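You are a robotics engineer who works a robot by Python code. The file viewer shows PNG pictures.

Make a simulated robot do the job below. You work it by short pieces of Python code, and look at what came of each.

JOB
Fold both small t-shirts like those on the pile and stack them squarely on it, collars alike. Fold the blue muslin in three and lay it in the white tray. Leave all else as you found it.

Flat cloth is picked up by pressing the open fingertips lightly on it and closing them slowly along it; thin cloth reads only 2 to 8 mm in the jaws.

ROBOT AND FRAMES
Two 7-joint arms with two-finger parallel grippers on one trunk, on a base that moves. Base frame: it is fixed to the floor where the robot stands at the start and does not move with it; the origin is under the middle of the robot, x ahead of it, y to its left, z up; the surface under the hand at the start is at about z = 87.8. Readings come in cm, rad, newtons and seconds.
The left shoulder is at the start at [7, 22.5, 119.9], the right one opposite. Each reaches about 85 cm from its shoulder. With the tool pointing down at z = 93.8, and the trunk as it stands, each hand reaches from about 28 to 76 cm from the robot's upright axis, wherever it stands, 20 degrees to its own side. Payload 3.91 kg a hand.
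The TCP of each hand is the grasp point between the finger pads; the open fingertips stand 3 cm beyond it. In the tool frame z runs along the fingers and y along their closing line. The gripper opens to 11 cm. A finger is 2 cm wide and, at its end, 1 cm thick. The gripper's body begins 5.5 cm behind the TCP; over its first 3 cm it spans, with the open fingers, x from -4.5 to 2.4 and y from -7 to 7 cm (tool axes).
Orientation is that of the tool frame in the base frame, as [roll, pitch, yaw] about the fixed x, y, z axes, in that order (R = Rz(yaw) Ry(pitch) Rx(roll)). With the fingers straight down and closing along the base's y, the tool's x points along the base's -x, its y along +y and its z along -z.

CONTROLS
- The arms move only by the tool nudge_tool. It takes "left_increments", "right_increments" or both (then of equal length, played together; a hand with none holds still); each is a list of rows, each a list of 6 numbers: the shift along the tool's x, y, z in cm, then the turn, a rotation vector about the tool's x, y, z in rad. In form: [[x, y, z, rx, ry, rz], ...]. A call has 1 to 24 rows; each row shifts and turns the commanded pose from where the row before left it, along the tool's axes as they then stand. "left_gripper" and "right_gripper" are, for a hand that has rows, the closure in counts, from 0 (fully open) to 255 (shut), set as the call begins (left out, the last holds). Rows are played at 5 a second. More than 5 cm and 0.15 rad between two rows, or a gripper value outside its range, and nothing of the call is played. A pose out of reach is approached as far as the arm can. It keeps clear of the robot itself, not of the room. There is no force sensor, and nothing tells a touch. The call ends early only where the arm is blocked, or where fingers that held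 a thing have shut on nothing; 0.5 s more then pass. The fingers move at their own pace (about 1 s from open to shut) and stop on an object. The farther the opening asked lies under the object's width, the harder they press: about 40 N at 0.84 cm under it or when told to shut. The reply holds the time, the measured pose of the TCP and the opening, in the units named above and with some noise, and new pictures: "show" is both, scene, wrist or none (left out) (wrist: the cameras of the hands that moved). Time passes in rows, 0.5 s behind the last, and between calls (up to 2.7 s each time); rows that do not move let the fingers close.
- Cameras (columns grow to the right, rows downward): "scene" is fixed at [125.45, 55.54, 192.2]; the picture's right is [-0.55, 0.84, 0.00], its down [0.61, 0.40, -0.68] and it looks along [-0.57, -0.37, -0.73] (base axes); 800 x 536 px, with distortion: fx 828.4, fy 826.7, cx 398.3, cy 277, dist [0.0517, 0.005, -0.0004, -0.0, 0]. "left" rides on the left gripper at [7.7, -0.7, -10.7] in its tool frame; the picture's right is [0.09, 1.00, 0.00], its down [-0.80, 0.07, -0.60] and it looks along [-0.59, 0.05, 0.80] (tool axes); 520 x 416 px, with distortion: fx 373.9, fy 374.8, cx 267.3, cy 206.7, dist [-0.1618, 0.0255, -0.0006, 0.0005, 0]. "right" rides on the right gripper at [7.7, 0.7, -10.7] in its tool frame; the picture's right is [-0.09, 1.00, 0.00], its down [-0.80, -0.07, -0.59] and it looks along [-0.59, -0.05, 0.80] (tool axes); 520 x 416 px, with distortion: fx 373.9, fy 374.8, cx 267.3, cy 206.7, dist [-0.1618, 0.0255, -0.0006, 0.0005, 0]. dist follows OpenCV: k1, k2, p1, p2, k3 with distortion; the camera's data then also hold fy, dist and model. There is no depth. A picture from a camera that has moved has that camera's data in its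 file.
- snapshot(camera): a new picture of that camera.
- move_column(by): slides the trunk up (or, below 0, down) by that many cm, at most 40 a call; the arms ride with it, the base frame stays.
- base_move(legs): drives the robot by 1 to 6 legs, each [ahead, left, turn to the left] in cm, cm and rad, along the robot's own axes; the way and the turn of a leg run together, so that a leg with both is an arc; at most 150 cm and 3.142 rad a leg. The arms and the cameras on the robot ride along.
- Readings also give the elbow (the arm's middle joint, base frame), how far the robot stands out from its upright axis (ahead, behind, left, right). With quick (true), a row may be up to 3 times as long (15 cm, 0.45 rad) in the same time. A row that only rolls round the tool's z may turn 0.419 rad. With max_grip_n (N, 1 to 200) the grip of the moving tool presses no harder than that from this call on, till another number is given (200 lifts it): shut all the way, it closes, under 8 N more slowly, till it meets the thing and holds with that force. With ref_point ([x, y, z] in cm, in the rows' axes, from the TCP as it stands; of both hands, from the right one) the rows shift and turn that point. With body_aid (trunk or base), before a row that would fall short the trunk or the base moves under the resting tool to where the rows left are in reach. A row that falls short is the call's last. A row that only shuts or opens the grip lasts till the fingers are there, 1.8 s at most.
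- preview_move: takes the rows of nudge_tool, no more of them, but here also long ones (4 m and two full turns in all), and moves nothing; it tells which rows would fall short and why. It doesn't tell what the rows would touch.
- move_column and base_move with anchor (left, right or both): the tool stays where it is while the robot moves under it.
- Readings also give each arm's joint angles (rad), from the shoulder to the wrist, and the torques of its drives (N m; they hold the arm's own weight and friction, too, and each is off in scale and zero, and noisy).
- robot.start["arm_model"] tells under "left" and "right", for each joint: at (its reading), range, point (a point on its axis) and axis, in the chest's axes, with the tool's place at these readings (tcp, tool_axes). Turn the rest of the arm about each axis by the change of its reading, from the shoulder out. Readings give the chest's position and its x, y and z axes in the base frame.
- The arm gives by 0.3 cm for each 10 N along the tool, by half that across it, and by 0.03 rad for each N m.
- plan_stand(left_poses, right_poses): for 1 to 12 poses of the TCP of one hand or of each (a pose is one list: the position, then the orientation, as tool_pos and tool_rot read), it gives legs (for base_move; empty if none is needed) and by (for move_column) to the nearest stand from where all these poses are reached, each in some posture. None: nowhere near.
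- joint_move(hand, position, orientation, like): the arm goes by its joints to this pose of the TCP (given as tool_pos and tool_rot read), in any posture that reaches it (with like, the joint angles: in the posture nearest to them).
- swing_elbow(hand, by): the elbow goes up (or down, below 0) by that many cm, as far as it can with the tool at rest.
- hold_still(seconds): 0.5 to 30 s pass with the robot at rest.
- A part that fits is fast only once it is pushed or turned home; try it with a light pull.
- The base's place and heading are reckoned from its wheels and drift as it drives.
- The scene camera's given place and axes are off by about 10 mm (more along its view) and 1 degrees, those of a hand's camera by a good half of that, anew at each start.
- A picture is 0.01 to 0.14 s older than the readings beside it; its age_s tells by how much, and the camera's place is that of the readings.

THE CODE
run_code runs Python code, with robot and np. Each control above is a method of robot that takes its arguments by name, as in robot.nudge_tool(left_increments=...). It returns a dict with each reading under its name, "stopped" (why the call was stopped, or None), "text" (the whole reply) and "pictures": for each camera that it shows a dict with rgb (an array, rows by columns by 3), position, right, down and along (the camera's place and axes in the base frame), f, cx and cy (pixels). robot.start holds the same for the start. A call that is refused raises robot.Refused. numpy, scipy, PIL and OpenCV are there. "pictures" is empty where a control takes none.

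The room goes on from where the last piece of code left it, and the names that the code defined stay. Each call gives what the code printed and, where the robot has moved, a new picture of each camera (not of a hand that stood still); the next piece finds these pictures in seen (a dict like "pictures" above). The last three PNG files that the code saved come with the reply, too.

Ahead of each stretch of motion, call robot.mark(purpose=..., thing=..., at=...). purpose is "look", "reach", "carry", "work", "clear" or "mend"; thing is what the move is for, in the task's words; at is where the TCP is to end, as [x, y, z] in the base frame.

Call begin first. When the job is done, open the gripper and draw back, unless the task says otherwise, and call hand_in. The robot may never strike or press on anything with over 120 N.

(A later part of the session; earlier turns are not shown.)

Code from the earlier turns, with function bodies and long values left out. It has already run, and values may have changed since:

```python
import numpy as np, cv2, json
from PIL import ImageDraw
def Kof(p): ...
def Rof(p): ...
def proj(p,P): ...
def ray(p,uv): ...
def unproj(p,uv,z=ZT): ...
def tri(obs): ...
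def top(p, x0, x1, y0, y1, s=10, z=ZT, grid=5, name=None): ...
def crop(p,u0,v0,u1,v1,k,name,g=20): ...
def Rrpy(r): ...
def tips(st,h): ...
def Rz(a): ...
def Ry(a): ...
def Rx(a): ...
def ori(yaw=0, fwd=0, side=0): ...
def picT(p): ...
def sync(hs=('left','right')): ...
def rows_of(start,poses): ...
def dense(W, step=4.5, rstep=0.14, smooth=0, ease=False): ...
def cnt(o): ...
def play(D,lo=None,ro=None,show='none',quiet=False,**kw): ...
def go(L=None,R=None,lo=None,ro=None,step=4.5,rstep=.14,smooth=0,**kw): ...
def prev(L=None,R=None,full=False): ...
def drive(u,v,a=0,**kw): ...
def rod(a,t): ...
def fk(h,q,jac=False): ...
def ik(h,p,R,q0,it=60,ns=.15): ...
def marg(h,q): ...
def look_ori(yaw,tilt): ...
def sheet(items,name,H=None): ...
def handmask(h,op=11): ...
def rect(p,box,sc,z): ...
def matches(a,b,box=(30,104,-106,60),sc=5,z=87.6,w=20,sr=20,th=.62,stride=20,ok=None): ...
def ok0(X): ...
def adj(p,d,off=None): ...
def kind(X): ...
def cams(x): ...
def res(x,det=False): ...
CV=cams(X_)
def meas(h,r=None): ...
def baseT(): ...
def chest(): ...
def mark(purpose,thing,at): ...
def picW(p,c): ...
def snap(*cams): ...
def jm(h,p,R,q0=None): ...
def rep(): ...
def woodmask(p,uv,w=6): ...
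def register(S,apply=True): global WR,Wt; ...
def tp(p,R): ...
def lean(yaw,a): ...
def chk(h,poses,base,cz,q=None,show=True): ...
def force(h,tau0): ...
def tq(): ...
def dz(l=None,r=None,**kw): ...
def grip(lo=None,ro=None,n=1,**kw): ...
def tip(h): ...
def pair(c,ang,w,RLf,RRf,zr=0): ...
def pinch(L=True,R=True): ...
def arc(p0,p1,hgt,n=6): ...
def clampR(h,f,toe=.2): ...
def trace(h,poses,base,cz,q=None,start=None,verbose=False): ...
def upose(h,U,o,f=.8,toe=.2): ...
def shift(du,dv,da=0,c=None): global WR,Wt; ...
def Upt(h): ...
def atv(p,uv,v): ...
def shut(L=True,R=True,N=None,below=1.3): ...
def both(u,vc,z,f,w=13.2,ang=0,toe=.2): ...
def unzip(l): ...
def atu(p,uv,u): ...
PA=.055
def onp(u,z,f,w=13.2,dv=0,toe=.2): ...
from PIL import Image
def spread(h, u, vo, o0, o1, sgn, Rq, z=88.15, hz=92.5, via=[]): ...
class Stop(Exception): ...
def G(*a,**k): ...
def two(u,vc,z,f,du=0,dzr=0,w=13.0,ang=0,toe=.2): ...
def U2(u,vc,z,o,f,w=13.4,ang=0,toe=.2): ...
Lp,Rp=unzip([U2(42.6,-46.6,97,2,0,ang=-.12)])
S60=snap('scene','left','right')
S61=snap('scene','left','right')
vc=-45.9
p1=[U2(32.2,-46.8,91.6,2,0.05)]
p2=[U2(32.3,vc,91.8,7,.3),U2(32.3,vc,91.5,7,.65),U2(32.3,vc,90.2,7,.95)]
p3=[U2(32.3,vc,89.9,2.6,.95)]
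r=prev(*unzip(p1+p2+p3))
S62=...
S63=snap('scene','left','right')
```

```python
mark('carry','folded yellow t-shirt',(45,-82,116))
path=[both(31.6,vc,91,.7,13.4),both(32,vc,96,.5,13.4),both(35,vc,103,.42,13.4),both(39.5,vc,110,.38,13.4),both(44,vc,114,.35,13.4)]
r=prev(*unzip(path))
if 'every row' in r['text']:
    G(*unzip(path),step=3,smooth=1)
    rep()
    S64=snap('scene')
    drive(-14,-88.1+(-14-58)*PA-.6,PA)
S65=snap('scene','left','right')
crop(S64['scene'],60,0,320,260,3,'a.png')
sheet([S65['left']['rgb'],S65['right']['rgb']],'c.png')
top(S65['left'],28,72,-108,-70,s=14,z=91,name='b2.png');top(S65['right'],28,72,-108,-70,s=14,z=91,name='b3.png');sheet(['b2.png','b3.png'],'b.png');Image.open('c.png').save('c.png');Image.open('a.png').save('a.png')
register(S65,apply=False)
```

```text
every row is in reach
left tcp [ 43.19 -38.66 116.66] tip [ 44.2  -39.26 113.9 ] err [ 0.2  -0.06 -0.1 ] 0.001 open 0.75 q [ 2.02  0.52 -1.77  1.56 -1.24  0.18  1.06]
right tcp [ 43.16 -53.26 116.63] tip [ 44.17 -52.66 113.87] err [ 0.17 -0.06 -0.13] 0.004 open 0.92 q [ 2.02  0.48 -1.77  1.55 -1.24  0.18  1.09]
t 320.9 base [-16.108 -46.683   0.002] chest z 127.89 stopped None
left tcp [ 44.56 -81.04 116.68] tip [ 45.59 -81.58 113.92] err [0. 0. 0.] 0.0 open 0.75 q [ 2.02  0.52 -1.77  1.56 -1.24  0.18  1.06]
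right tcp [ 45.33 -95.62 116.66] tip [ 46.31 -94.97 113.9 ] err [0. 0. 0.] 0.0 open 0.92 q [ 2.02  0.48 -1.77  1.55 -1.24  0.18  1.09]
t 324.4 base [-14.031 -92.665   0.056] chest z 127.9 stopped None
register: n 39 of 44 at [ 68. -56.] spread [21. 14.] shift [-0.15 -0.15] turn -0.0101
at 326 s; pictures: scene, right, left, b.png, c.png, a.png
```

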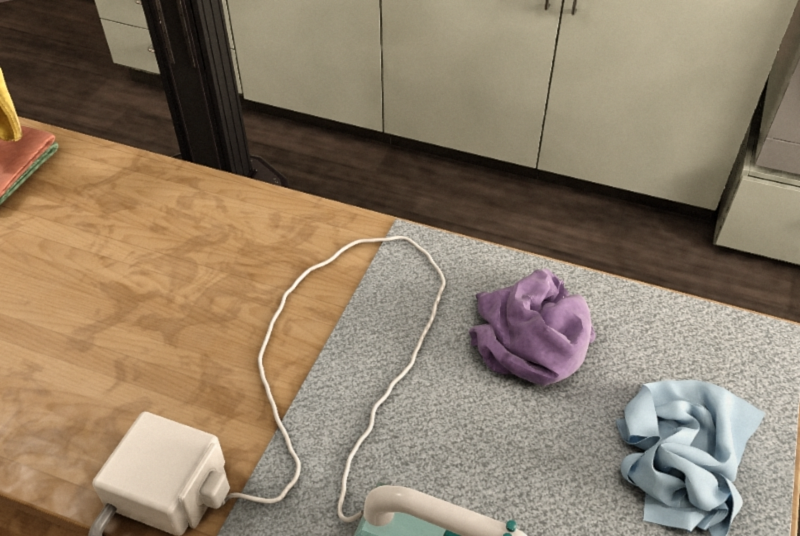

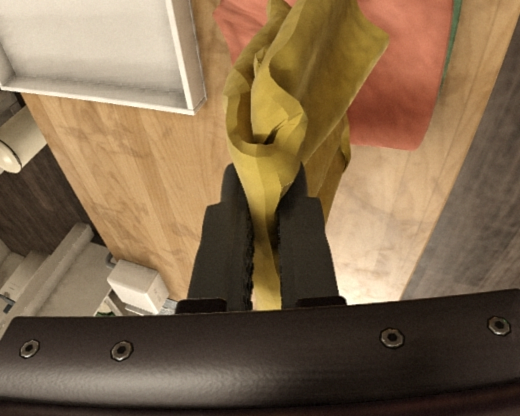

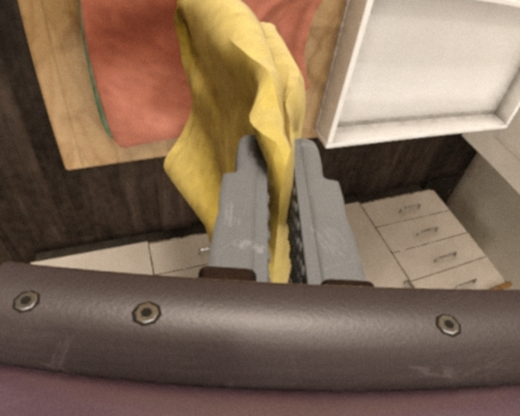

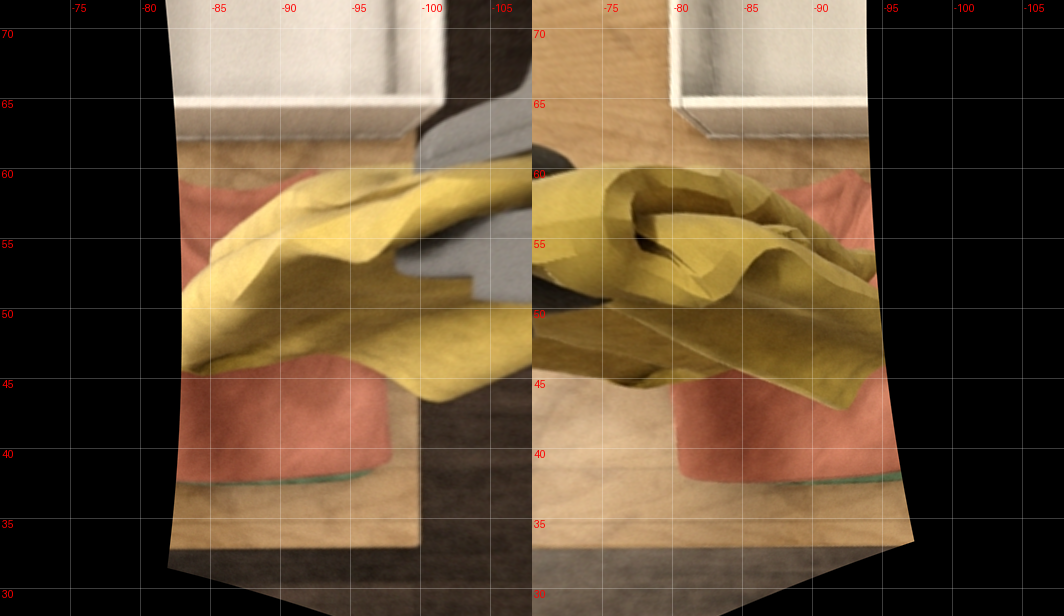

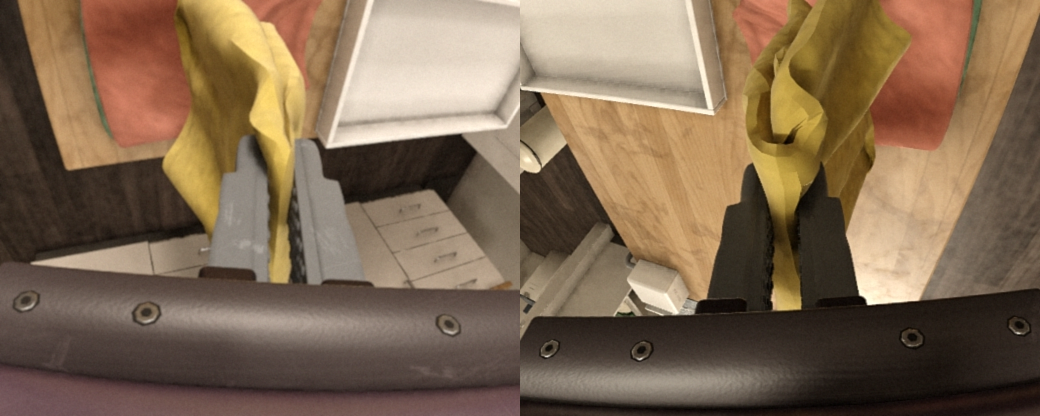

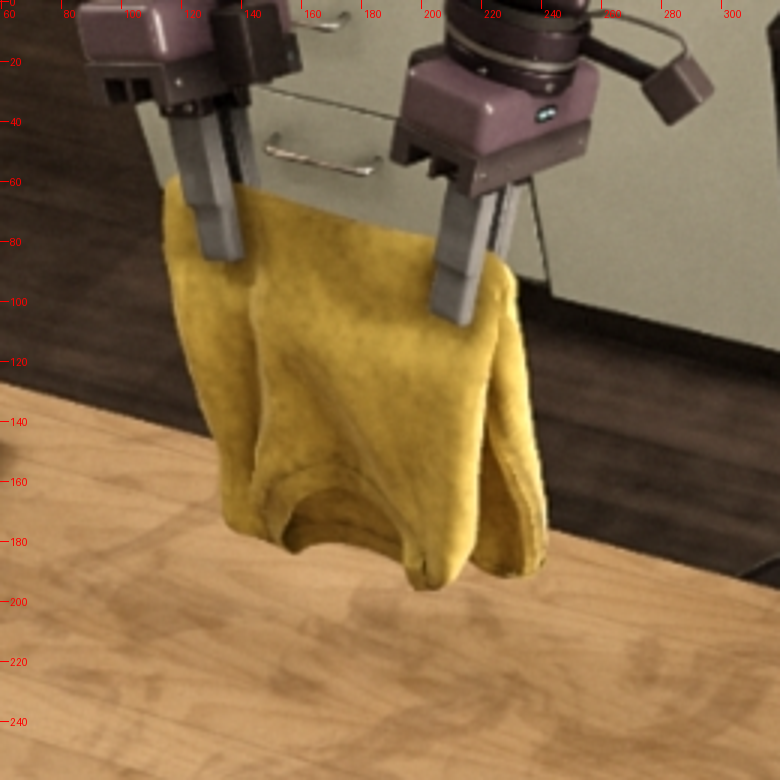

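```python
print(tri([(S65['left'],(165,163)),(S65['right'],(388,38))]))
print(tri([(S65['left'],(178,8)),(S65['right'],(350,150))]))
for uv,v_ in [((241,187),-36.5),((135,174),-56.5),((200,196),-41),((158,183),-51)]:
    print(uv,atv(S64['scene'],uv,v_))
Image.fromarray(S65['left']['rgb']).resize((1040,832),Image.LANCZOS).save('a.png')
Image.fromarray(S65['right']['rgb']).resize((1040,832),Image.LANCZOS).save('b.png')
crop(S65['scene'],0,50,100,210,6,'c.png')
```

```text
(array([ 42.89675751, -95.08626856,  97.79059159]), [0.09328739042708066, 0.09328739042709716])
(array([ 44.7266615 , -82.27035961,  95.13970748]), [0.1855912370040856, 0.18559123700409141])
(241, 187) [[ 44.06 -36.5   97.42]]
(135, 174) [[ 45.95 -56.5   95.55]]
(200, 196) [[ 49.47 -41.    98.45]]
(158, 183) [[ 47.13 -51.    96.19]]
at 326 s; pictures: a.png, b.png, c.png
```

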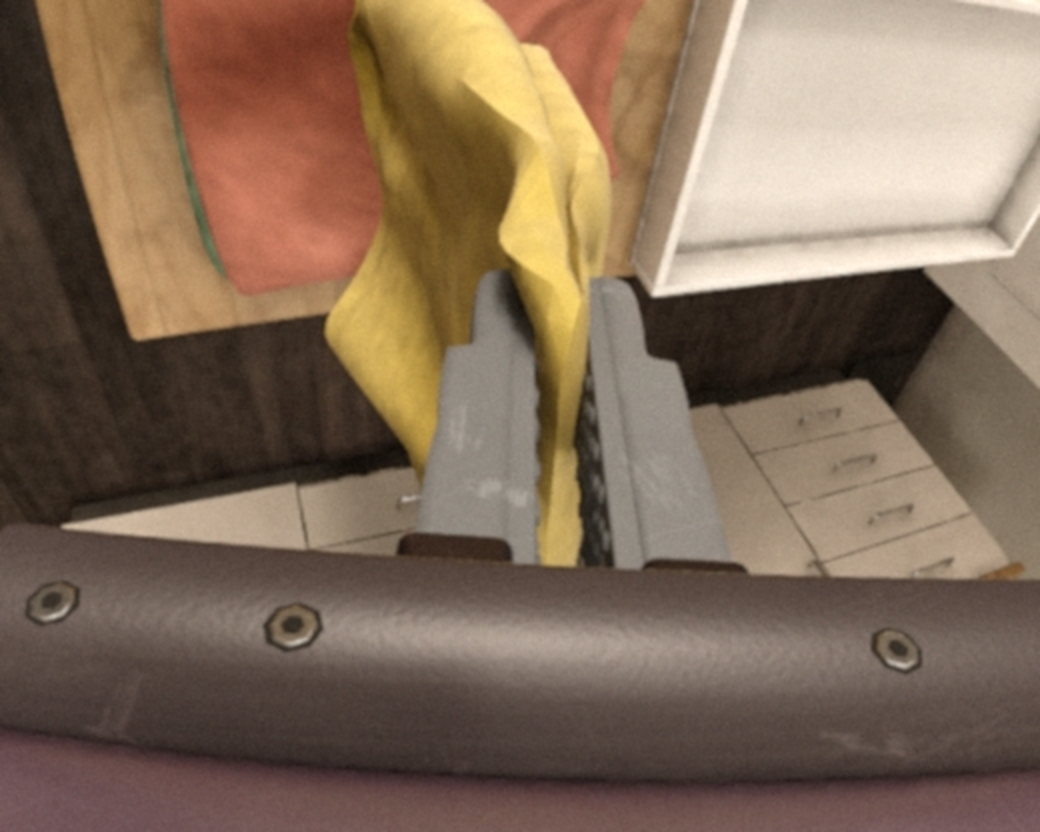

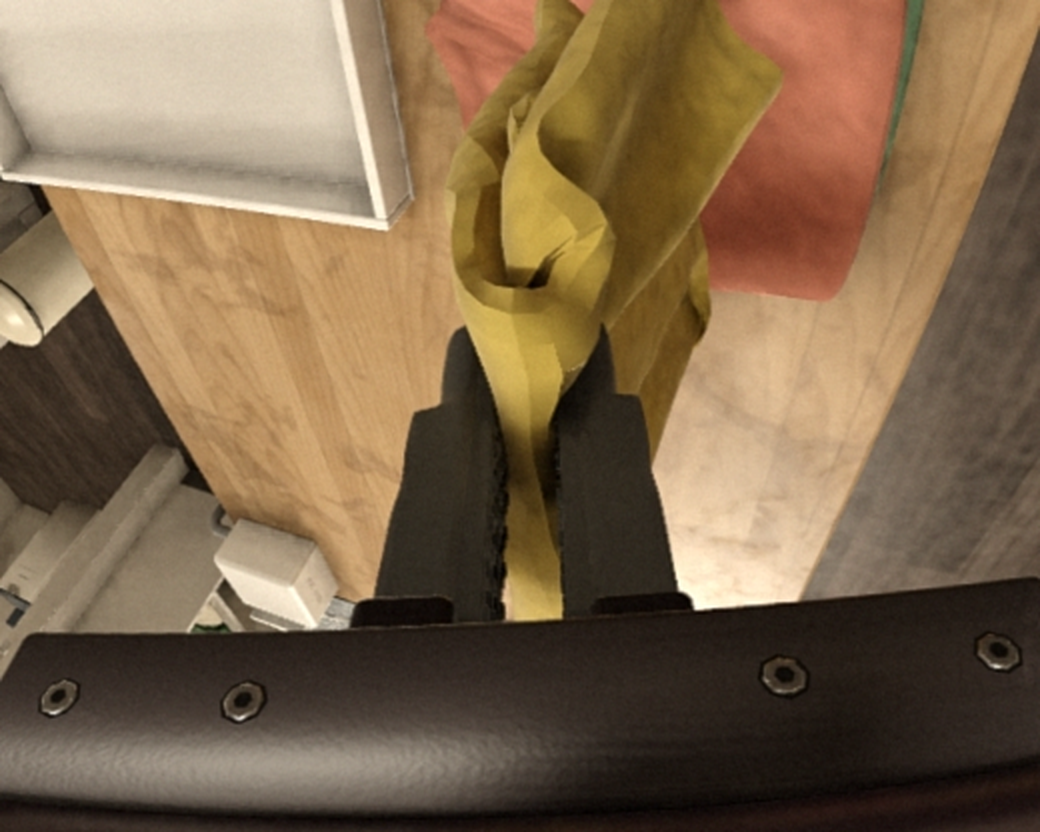

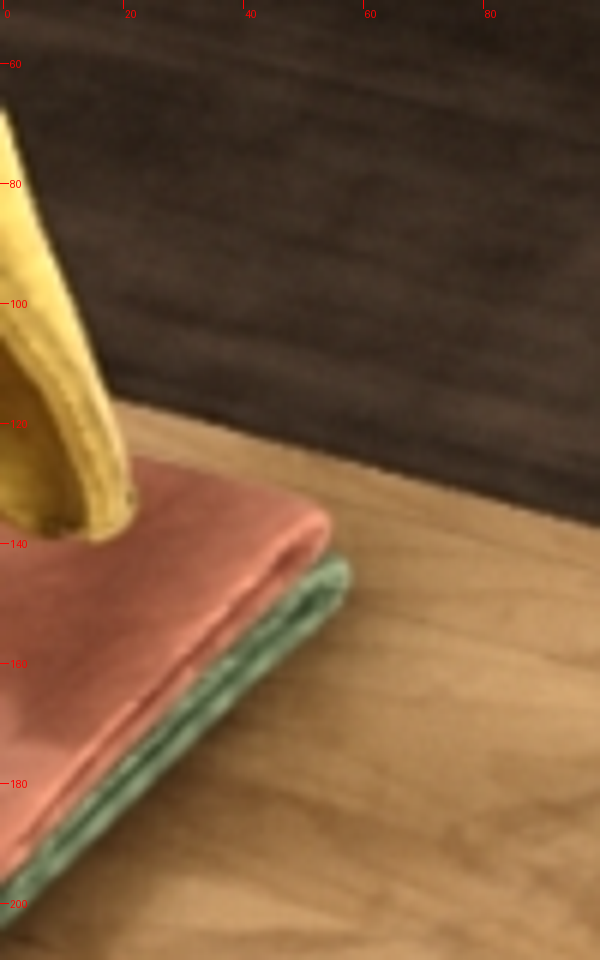

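```python
mark('carry','folded yellow t-shirt',(38.3,-81.5,94))
P=lambda u,z,f: onp(u,z,f,13.4,.3)
p1=[P(55,113,.4),P(58.5,111,.42)]
p2=[P(58.2,109,.42),P(57.2,107.5,.45),P(54.5,106,.5),P(51,103.5,.6)]
p3=[P(47,99.5,.75),P(43.6,95.4,.9),P(41.2,92.7,1.0)]
r=prev(*unzip(p1+p2+p3))
if 'every row' in r['text']:
    G(*unzip(p1+p2),step=[3,2,1.2,1.2,1.6,1.8],smooth=1)
    S66=snap('left','right')
sheet([S66['left']['rgb'],S66['right']['rgb']],'c.png'); I=Image.open('c.png'); I.resize((1560,624),Image.LANCZOS).save('c.png')
rep()
```

```text
every row is in reach
left tcp [ 49.05 -81.12 105.92] tip [ 50.72 -81.62 103.48] err [ 0.1  -0.13 -0.01] 0.007 open 0.75 q [ 1.8   0.55 -1.89  1.61 -0.89 -0.22  0.97]
right tcp [ 49.83 -95.71 105.86] tip [ 51.45 -95.02 103.43] err [ 0.08 -0.15 -0.07] 0.004 open 0.92 q [ 1.81  0.52 -1.9   1.61 -0.89 -0.23  1.  ]
t 329.4 base [-14.018 -92.698   0.056] chest z 127.88 stopped None
at 330 s; pictures: scene, right, left, c.png
```

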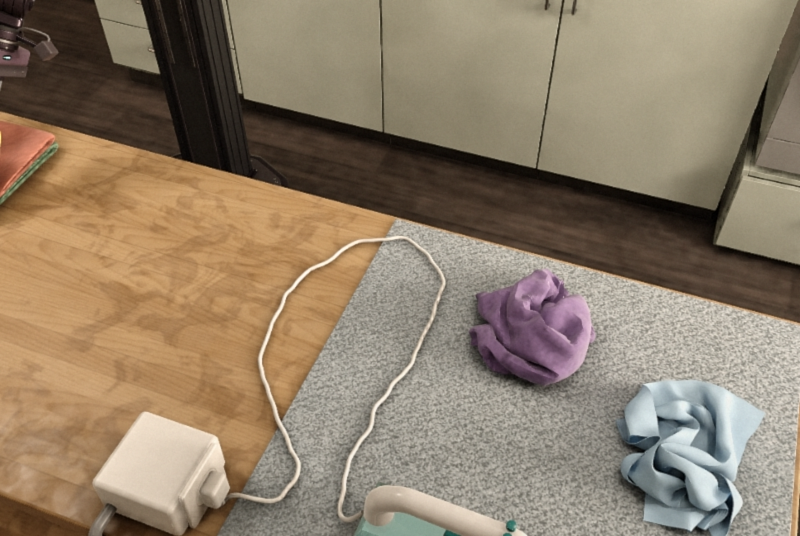

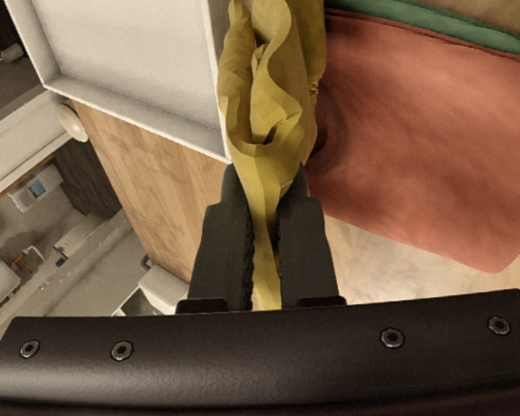

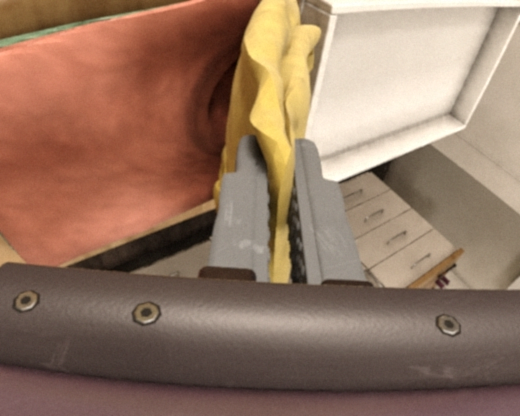

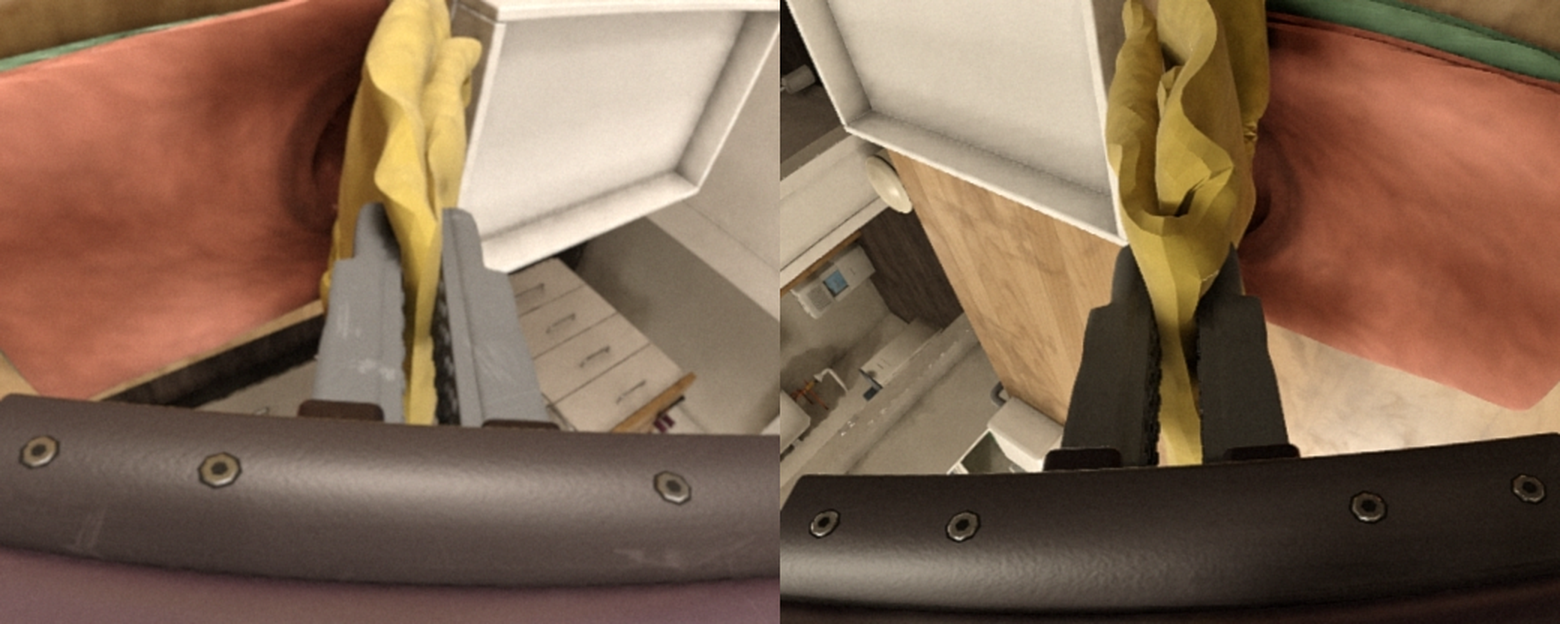

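```python
G(*unzip(p3),step=2,smooth=1)
S67=snap('scene','left','right')
sheet([S67['left']['rgb'],S67['right']['rgb']],'c.png'); I=Image.open('c.png'); I.resize((1560,624),Image.LANCZOS).save('c.png')
crop(S67['scene'],0,60,110,220,6,'a.png')
rep()
```

```text
left tcp [ 38.25 -81.73  94.43] tip [ 40.76 -82.18  92.86] err [-0.08 -0.15  0.14] 0.01 open 0.75 q [ 1.58  0.65 -2.33  2.    0.13 -0.99  0.47]
right tcp [ 39.11 -96.34  94.45] tip [ 41.57 -95.62  92.89] err [-0.02 -0.2   0.16] 0.011 open 0.92 q [ 1.6   0.6  -2.34  1.99  0.07 -1.02  0.56]
t 331.8 base [-14.018 -92.698   0.056] chest z 127.92 stopped None
at 333 s; pictures: scene, right, left, c.png, a.png
```

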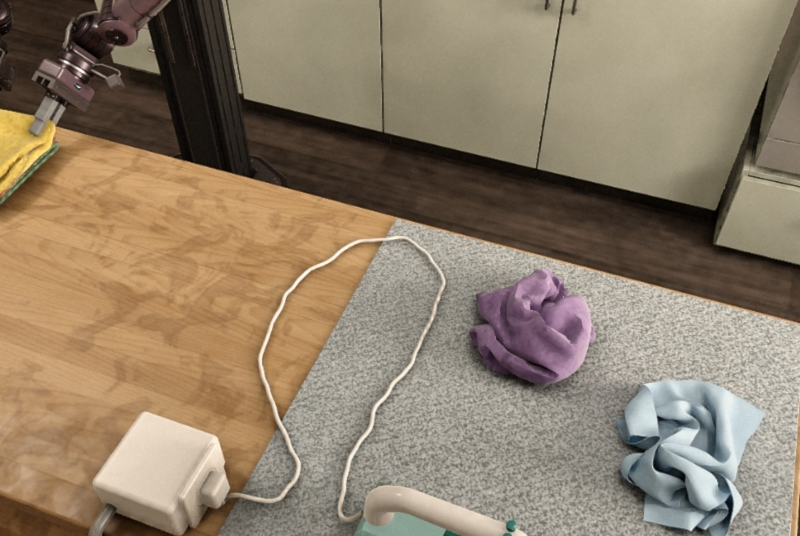

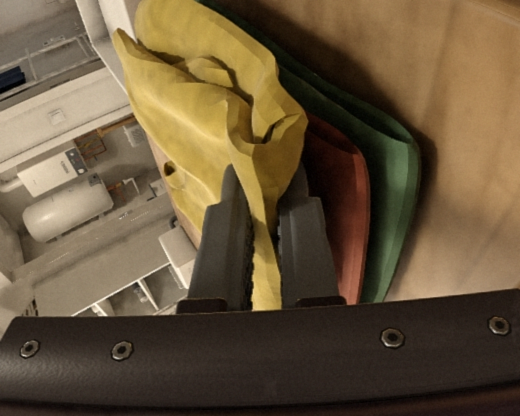

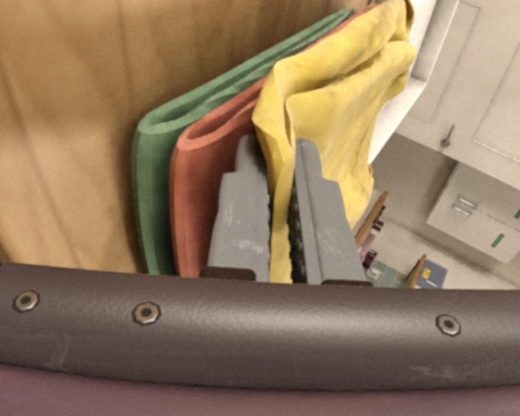

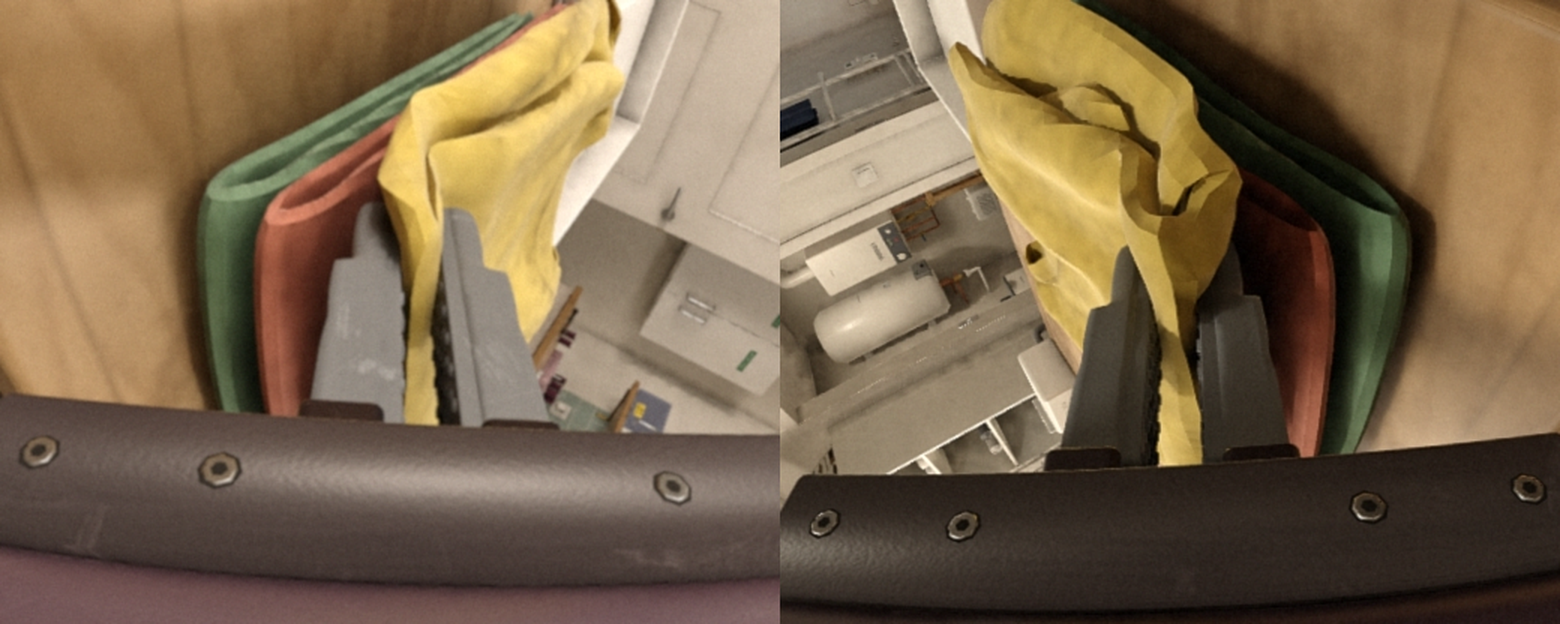

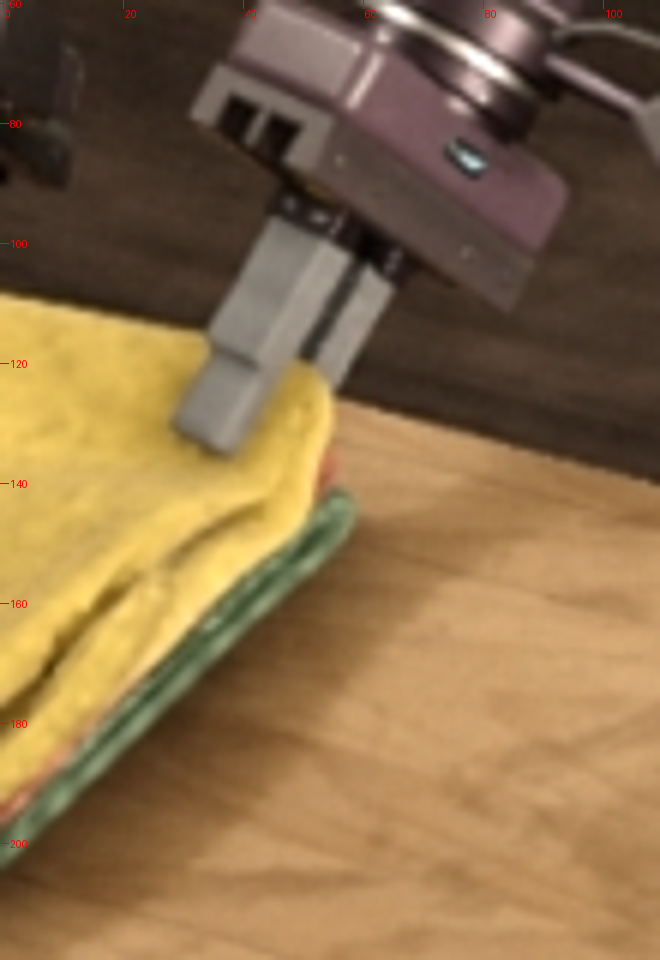

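```python
mark('clear','folded yellow t-shirt',(44,-81,106))
p1=[P(41.2,93.2,1.0)]
p2=[P(35.6,94.2,.92)]
p3=[P(35,97,.6),P(40,102,.3),P(48,104,.05)]
r=prev(*unzip(p1+p2+p3))
if 'every row' in r['text']:
    play({'left':[p1[0][0]]*2,'right':[p1[0][1]]*2},2.8,2.8,quiet=True,max_grip_n=200)
    G(*unzip(p2),step=1.5)
    G(*unzip(p3),4,4,step=4,smooth=1)
S68=snap('scene','left','right')
def pileview(S,z=93,name='b.png'):
    top(S['left'],30,68,-105,-72,s=16,z=z,name='b2.png');top(S['right'],30,68,-105,-72,s=16,z=z,name='b3.png')
    for f in('b2.png','b3.png'):
        I=Image.open(f);D=ImageDraw.Draw(I);D.line([((-72-v)*16,(68-u)*16) for u,v in[(57.5,-79.2),(38,-80.4),(38.5,-98),(57.8,-96.9),(57.5,-79.2)]],fill=(0,0,255));I.save(f)
    sheet(['b2.png','b3.png'],name)
pileview(S68)
sheet([S68['left']['rgb'],S68['right']['rgb']],'c.png'); I=Image.open('c.png'); I.resize((1560,624),Image.LANCZOS).save('c.png')
crop(S68['scene'],0,60,110,220,6,'a.png')
```

```text
every row is in reach
at 339 s; pictures: scene, right, left, b.png, c.png, a.png
```

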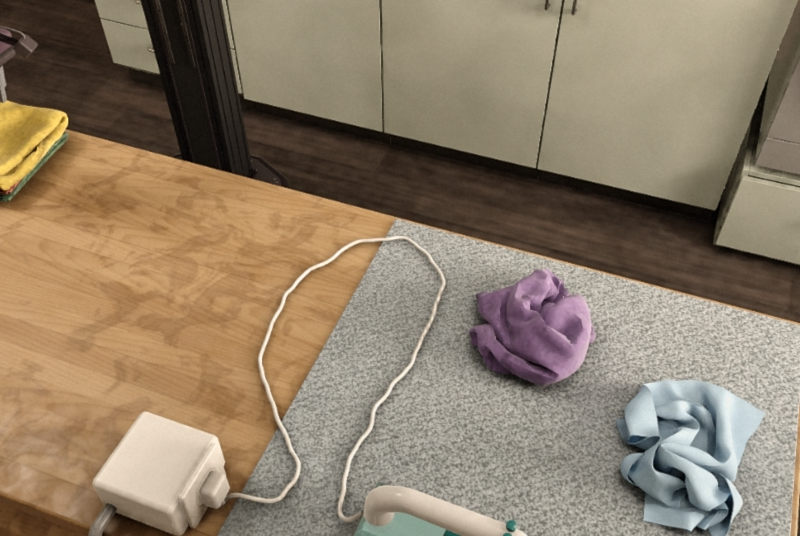

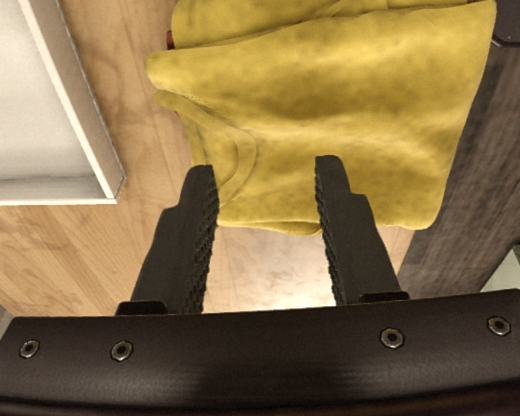

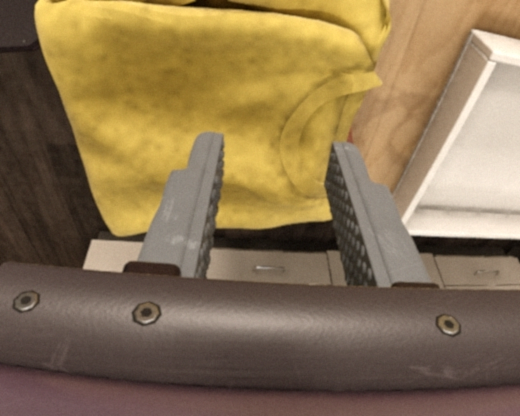

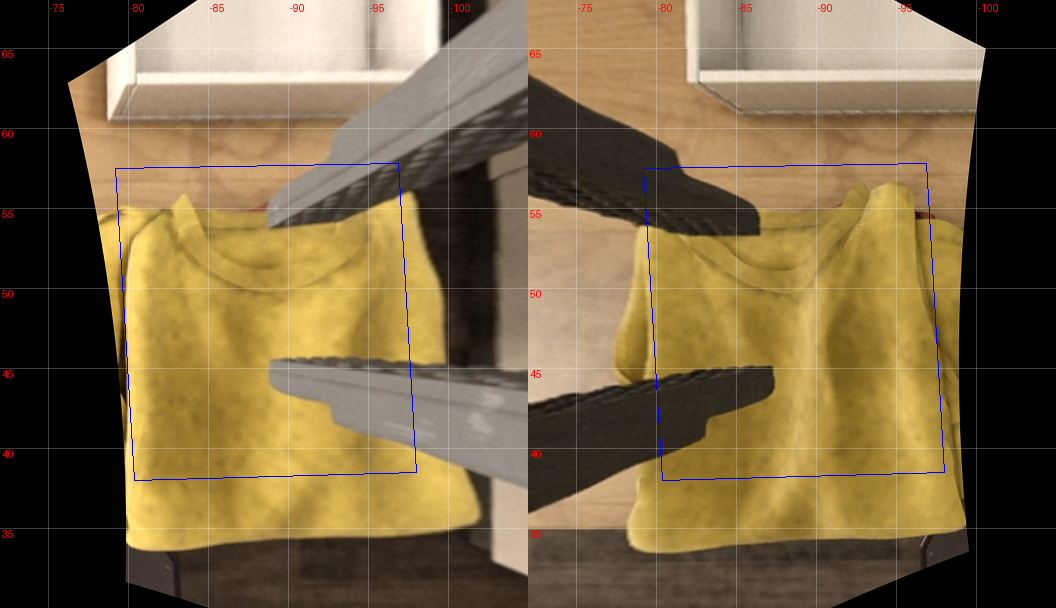

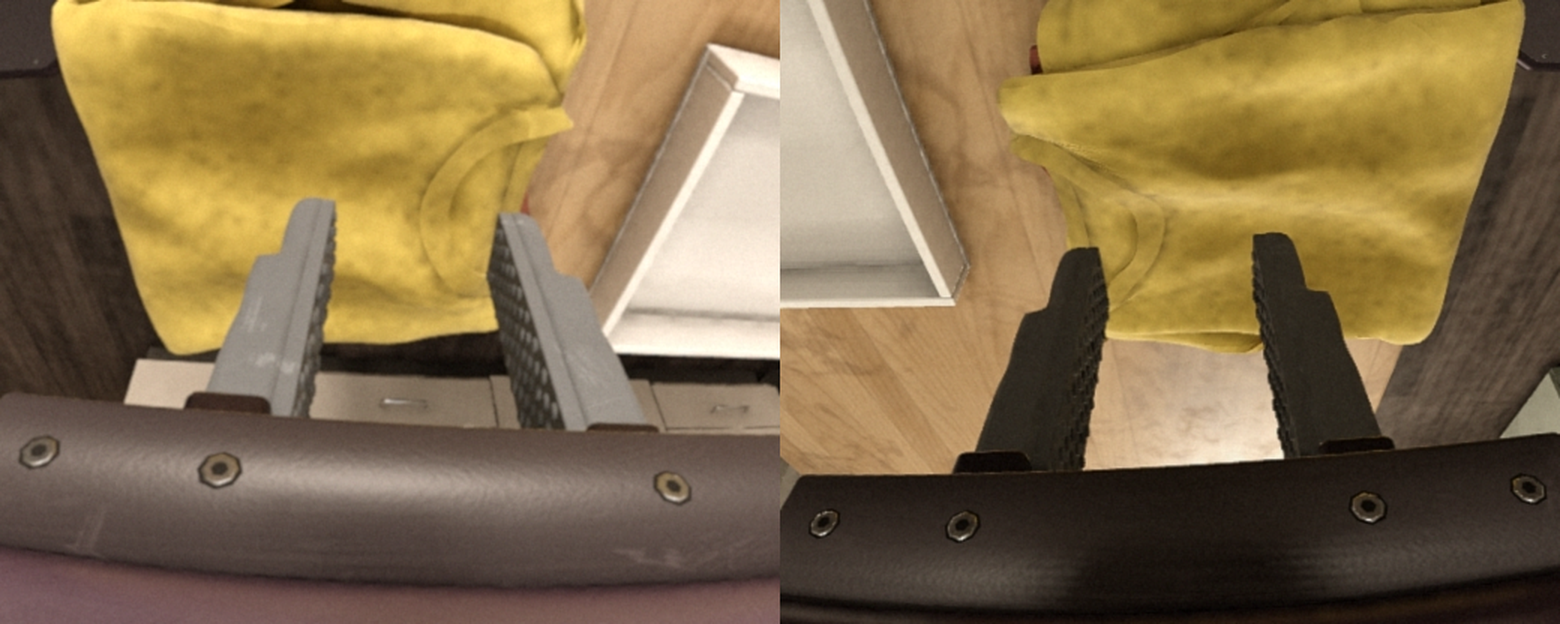

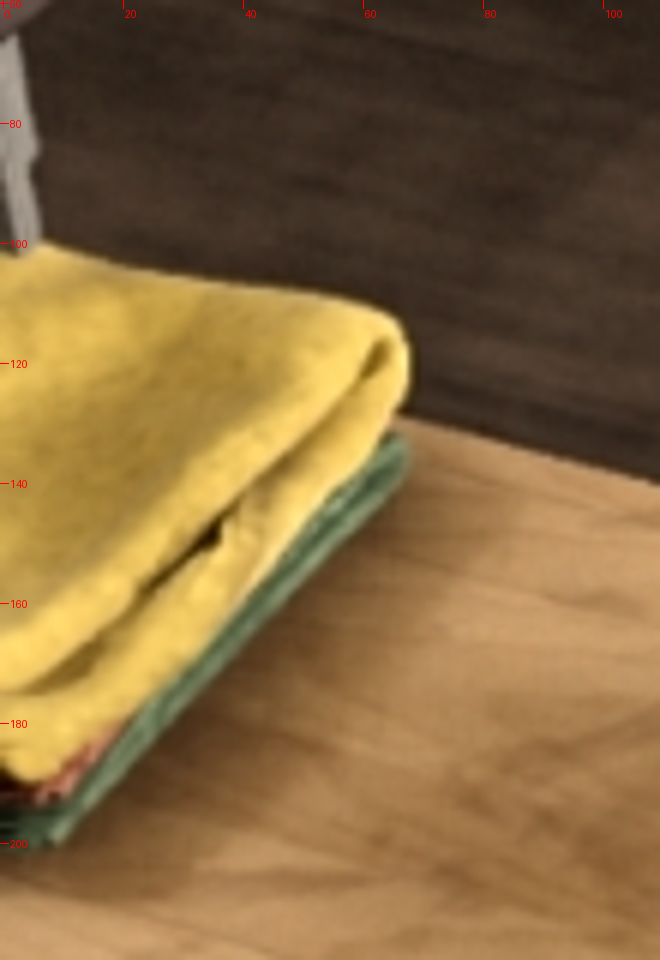

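```python
print('green near-left before',unproj(S65['scene'],np.array([(58,146)],float),88.6),'now',unproj(S68['scene'],np.array([(67.5,136)],float),88.6))
print('green far-left now',unproj(S68['scene'],np.array([(9,200)],float),88.0))
print('yellow near-left',tri([(S68['left'],(38,8)),(S68['right'],(428,226))]),tri([(S68['left'],(38,8)),(S68['scene'],(64,112))]))
print('yellow near-right',tri([(S68['left'],(111,234)),(S68['right'],(494,3))]))
print('neck',tri([(S68['left'],(281,138)),(S68['right'],(256,152))]))
print('collar tip L',unproj(S68['left'],np.array([(382,83)],float),93))
ims=[top(S['scene'],28,64,-96,-70,s=20,z=88.6,name=f'b{i}.png') for i,S in enumerate((S60,S68))]
sheet(['b0.png','b1.png'],'b.png')
Image.fromarray(CV[9]['rgb']).save('a1.png'); top(CV[9],30,68,-105,-72,s=16,z=90.8,name='a1.png');top(CV[7],30,68,-105,-72,s=16,z=90.8,name='a2.png');sheet(['a1.png','a2.png'],'a.png'); Image.open('b.png').save('b.png')
```

```text
green near-left before [[ 37.91480802 -80.8017273   88.6       ]] now [[ 34.66392034 -81.00503883  88.6       ]]
green far-left now [[ 53.48124614 -79.99835848  88.        ]]
yellow near-left (array([ 34.50920612, -80.01259603,  94.0577439 ]), [0.04115553014255265, 0.04115553014255247]) (array([ 34.71045847, -79.74885626,  94.5800841 ]), [0.1300178379138157, 0.13001783791383442])
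yellow near-right (array([ 35.91517827, -99.67503951,  94.55861609]), [0.03436309252706948, 0.03436309252707548])
neck (array([ 49.62728082, -88.3151901 ,  93.74379311]), [0.03779937491000162, 0.037799374910022485])
collar tip L [[ 55.87634497 -83.48401809  93.        ]]
at 339 s; pictures: a2.png, a.png, b.png
```

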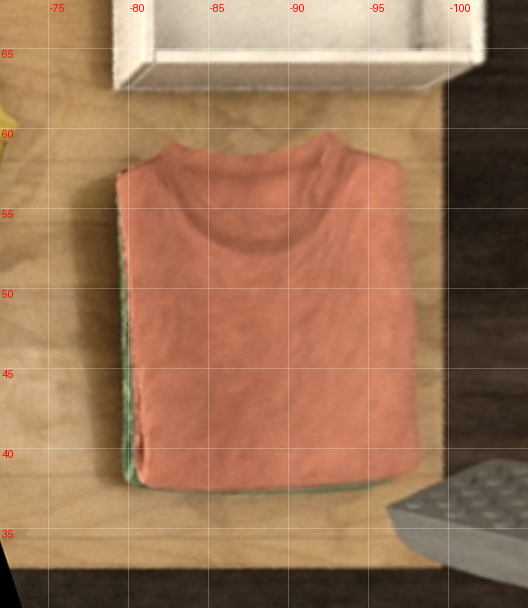

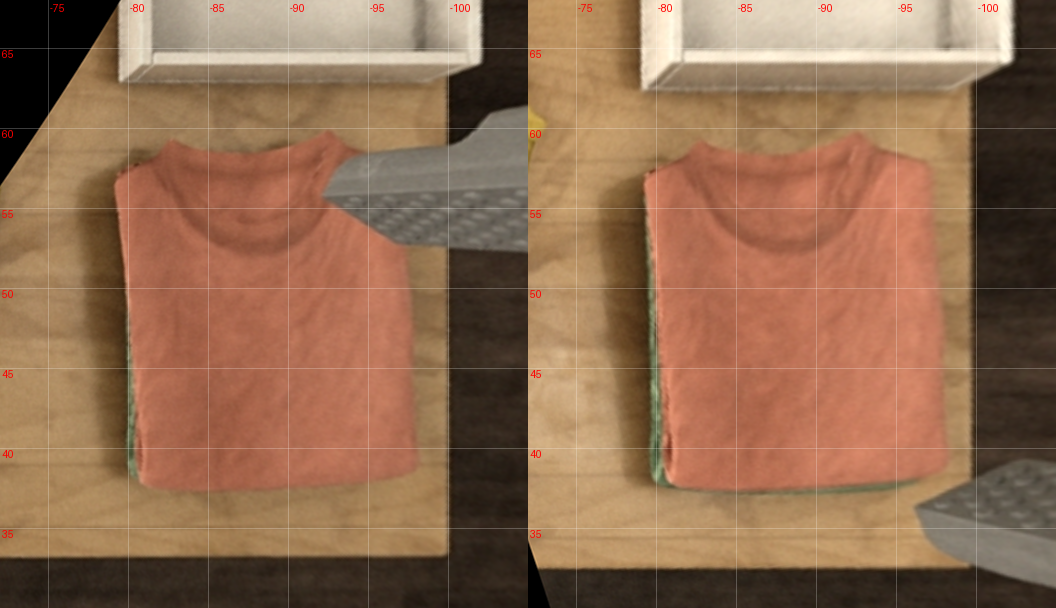

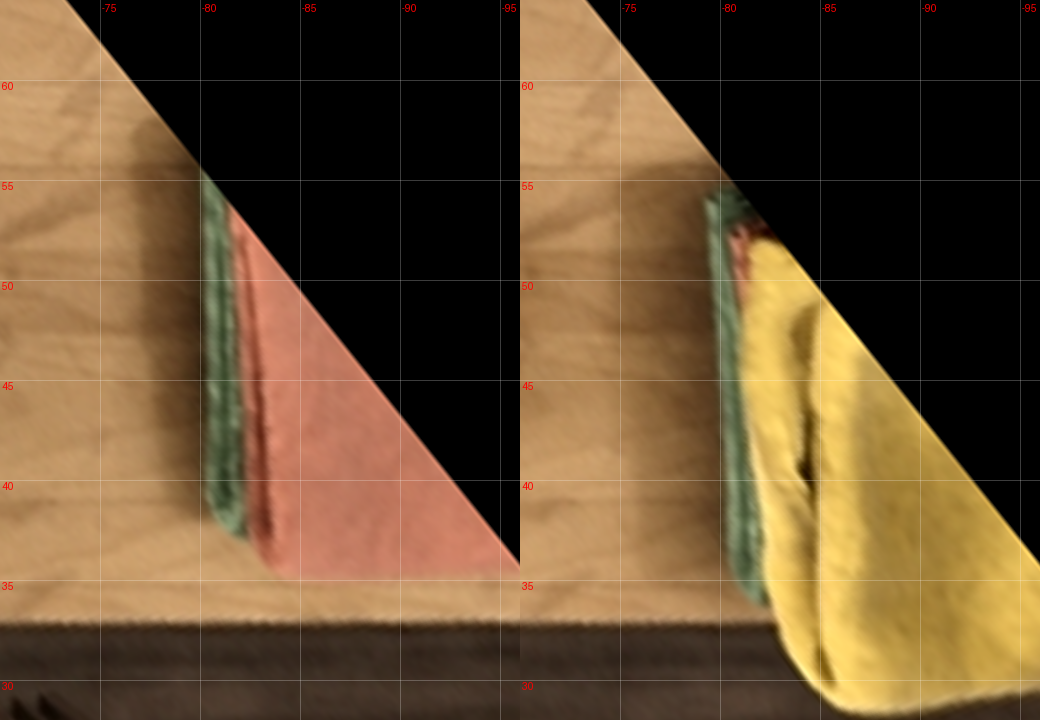

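```python
mark('mend','pile of t-shirts: slide it back',(48.4,-82,95.2))
a0_=PA+.03
p1=[both(45.2,-89.2,97,0,12,a0_),both(45.2,-89.2,92.2,0,12,a0_)]
G(*unzip(p1),8,8,step=[3.5,1.6]); rep()
G(*unzip([both(48.6,-89.1,92.2,0,12,PA)]),step=.8); rep()
S69=snap('scene')
print('green corner',unproj(S69['scene'],np.array([(58,146)],float),88.6))
crop(S69['scene'],0,60,110,220,6,'a.png')
```

```text
left tcp [ 44.69 -82.68  95.64] tip [ 44.74 -83.28  92.7 ] err [ 0.05 -0.05  0.5 ] 0.002 open 7.96 q [ 1.64  0.28 -1.94  1.13 -1.11  0.33  0.94]
right tcp [ 45.87 -95.96  95.9 ] tip [ 45.82 -95.34  92.96] err [ 0.11 -0.18  0.76] 0.006 open 7.99 q [ 1.63  0.27 -1.92  1.1  -1.13  0.34  0.86]
t 340.5 base [-14.018 -92.698   0.056] chest z 127.92 stopped None
left tcp [ 47.97 -82.66  95.61] tip [ 48.   -83.25  92.67] err [-0.27 -0.14  0.47] 0.003 open 7.96 q [ 1.62  0.13 -2.01  0.85 -1.12  0.46  0.81]
right tcp [ 48.61 -95.8   95.86] tip [ 48.55 -95.19  92.92] err [-0.35 -0.11  0.72] 0.011 open 7.96 q [ 1.61  0.14 -1.98  0.84 -1.15  0.45  0.78]
t 342.2 base [-14.018 -92.698   0.056] chest z 127.87 stopped None
green corner [[ 37.91480802 -80.8017273   88.6       ]]
at 342 s; pictures: scene, right, left, a.png
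```

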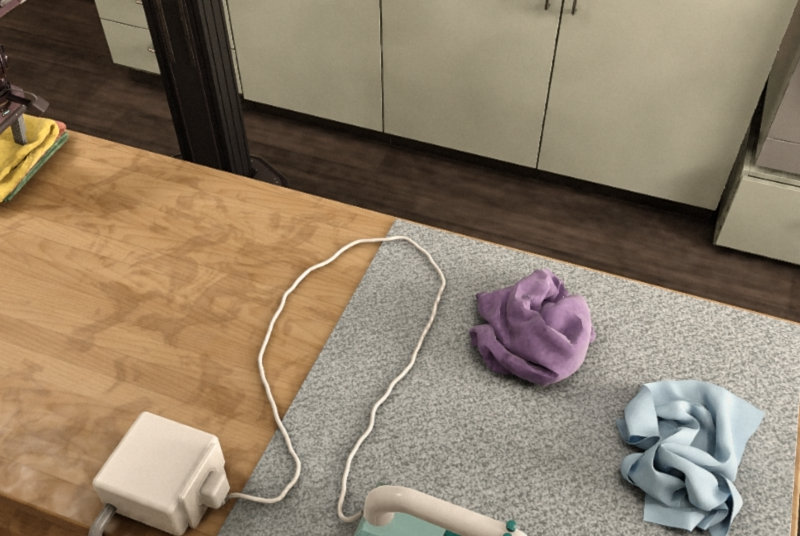

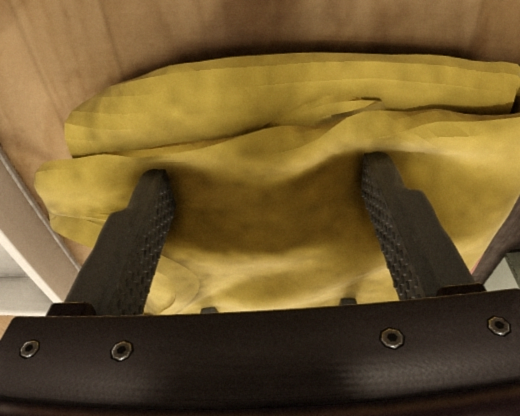

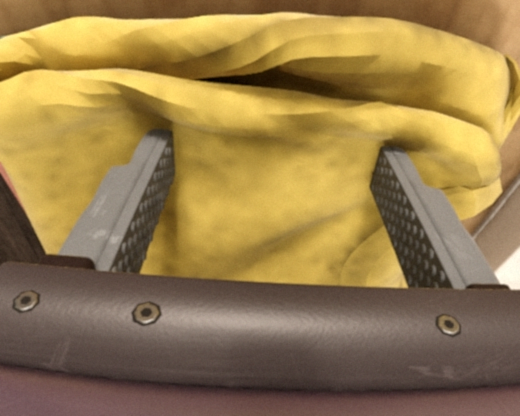

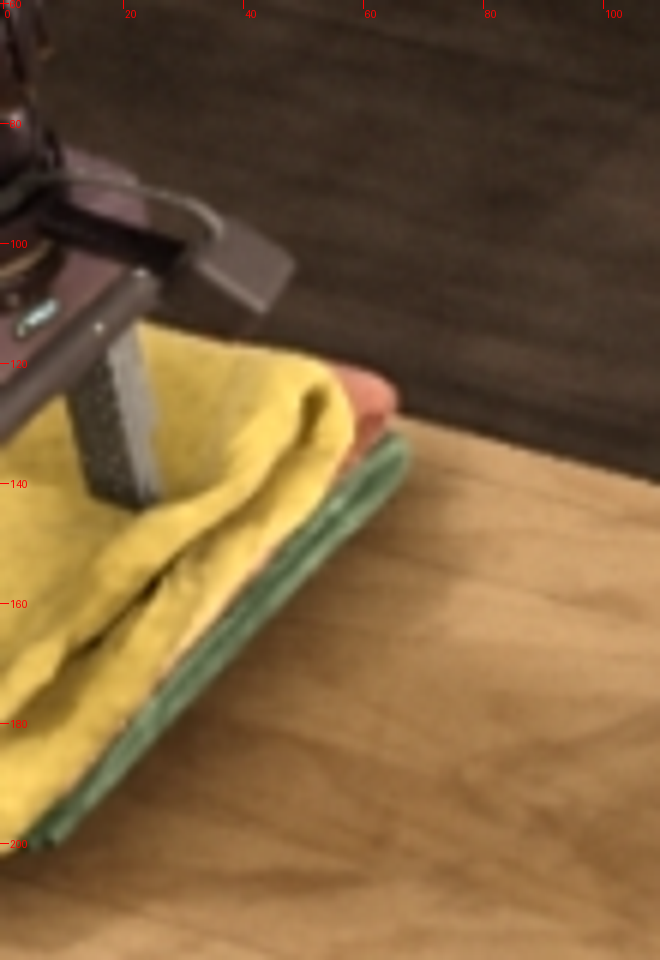

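```python
G(*unzip([both(48.0,-89.1,92.6,0,12,PA),both(45.1,-88.75,92.6,0,12,a0_)]),step=.8); rep()
G(*unzip([both(45.1,-88.75,97.5,0,12,a0_),both(40,-89,99,.1,12,a0_)]),step=3,smooth=0)
S70=snap('scene','left','right')
pileview(S70,93.3)
sheet([S70['left']['rgb'],S70['right']['rgb']],'c.png'); I=Image.open('c.png'); I.resize((1560,624),Image.LANCZOS).save('c.png')
crop(S70['scene'],0,60,110,220,6,'a.png')
```

```text
left tcp [ 44.76 -82.33  95.71] tip [ 44.83 -82.92  92.77] err [ 0.22 -0.15  0.17] 0.009 open 7.92 q [ 1.64  0.3  -1.92  1.16 -1.12  0.3   0.94]
right tcp [ 45.99 -95.5   95.95] tip [ 45.96 -94.9   93.01] err [ 0.33 -0.18  0.41] 0.009 open 7.89 q [ 1.63  0.27 -1.9   1.11 -1.14  0.32  0.87]
t 343.8 base [-14.018 -92.698   0.056] chest z 127.86 stopped None
at 346 s; pictures: scene, right, left, b.png, c.png, a.png
```

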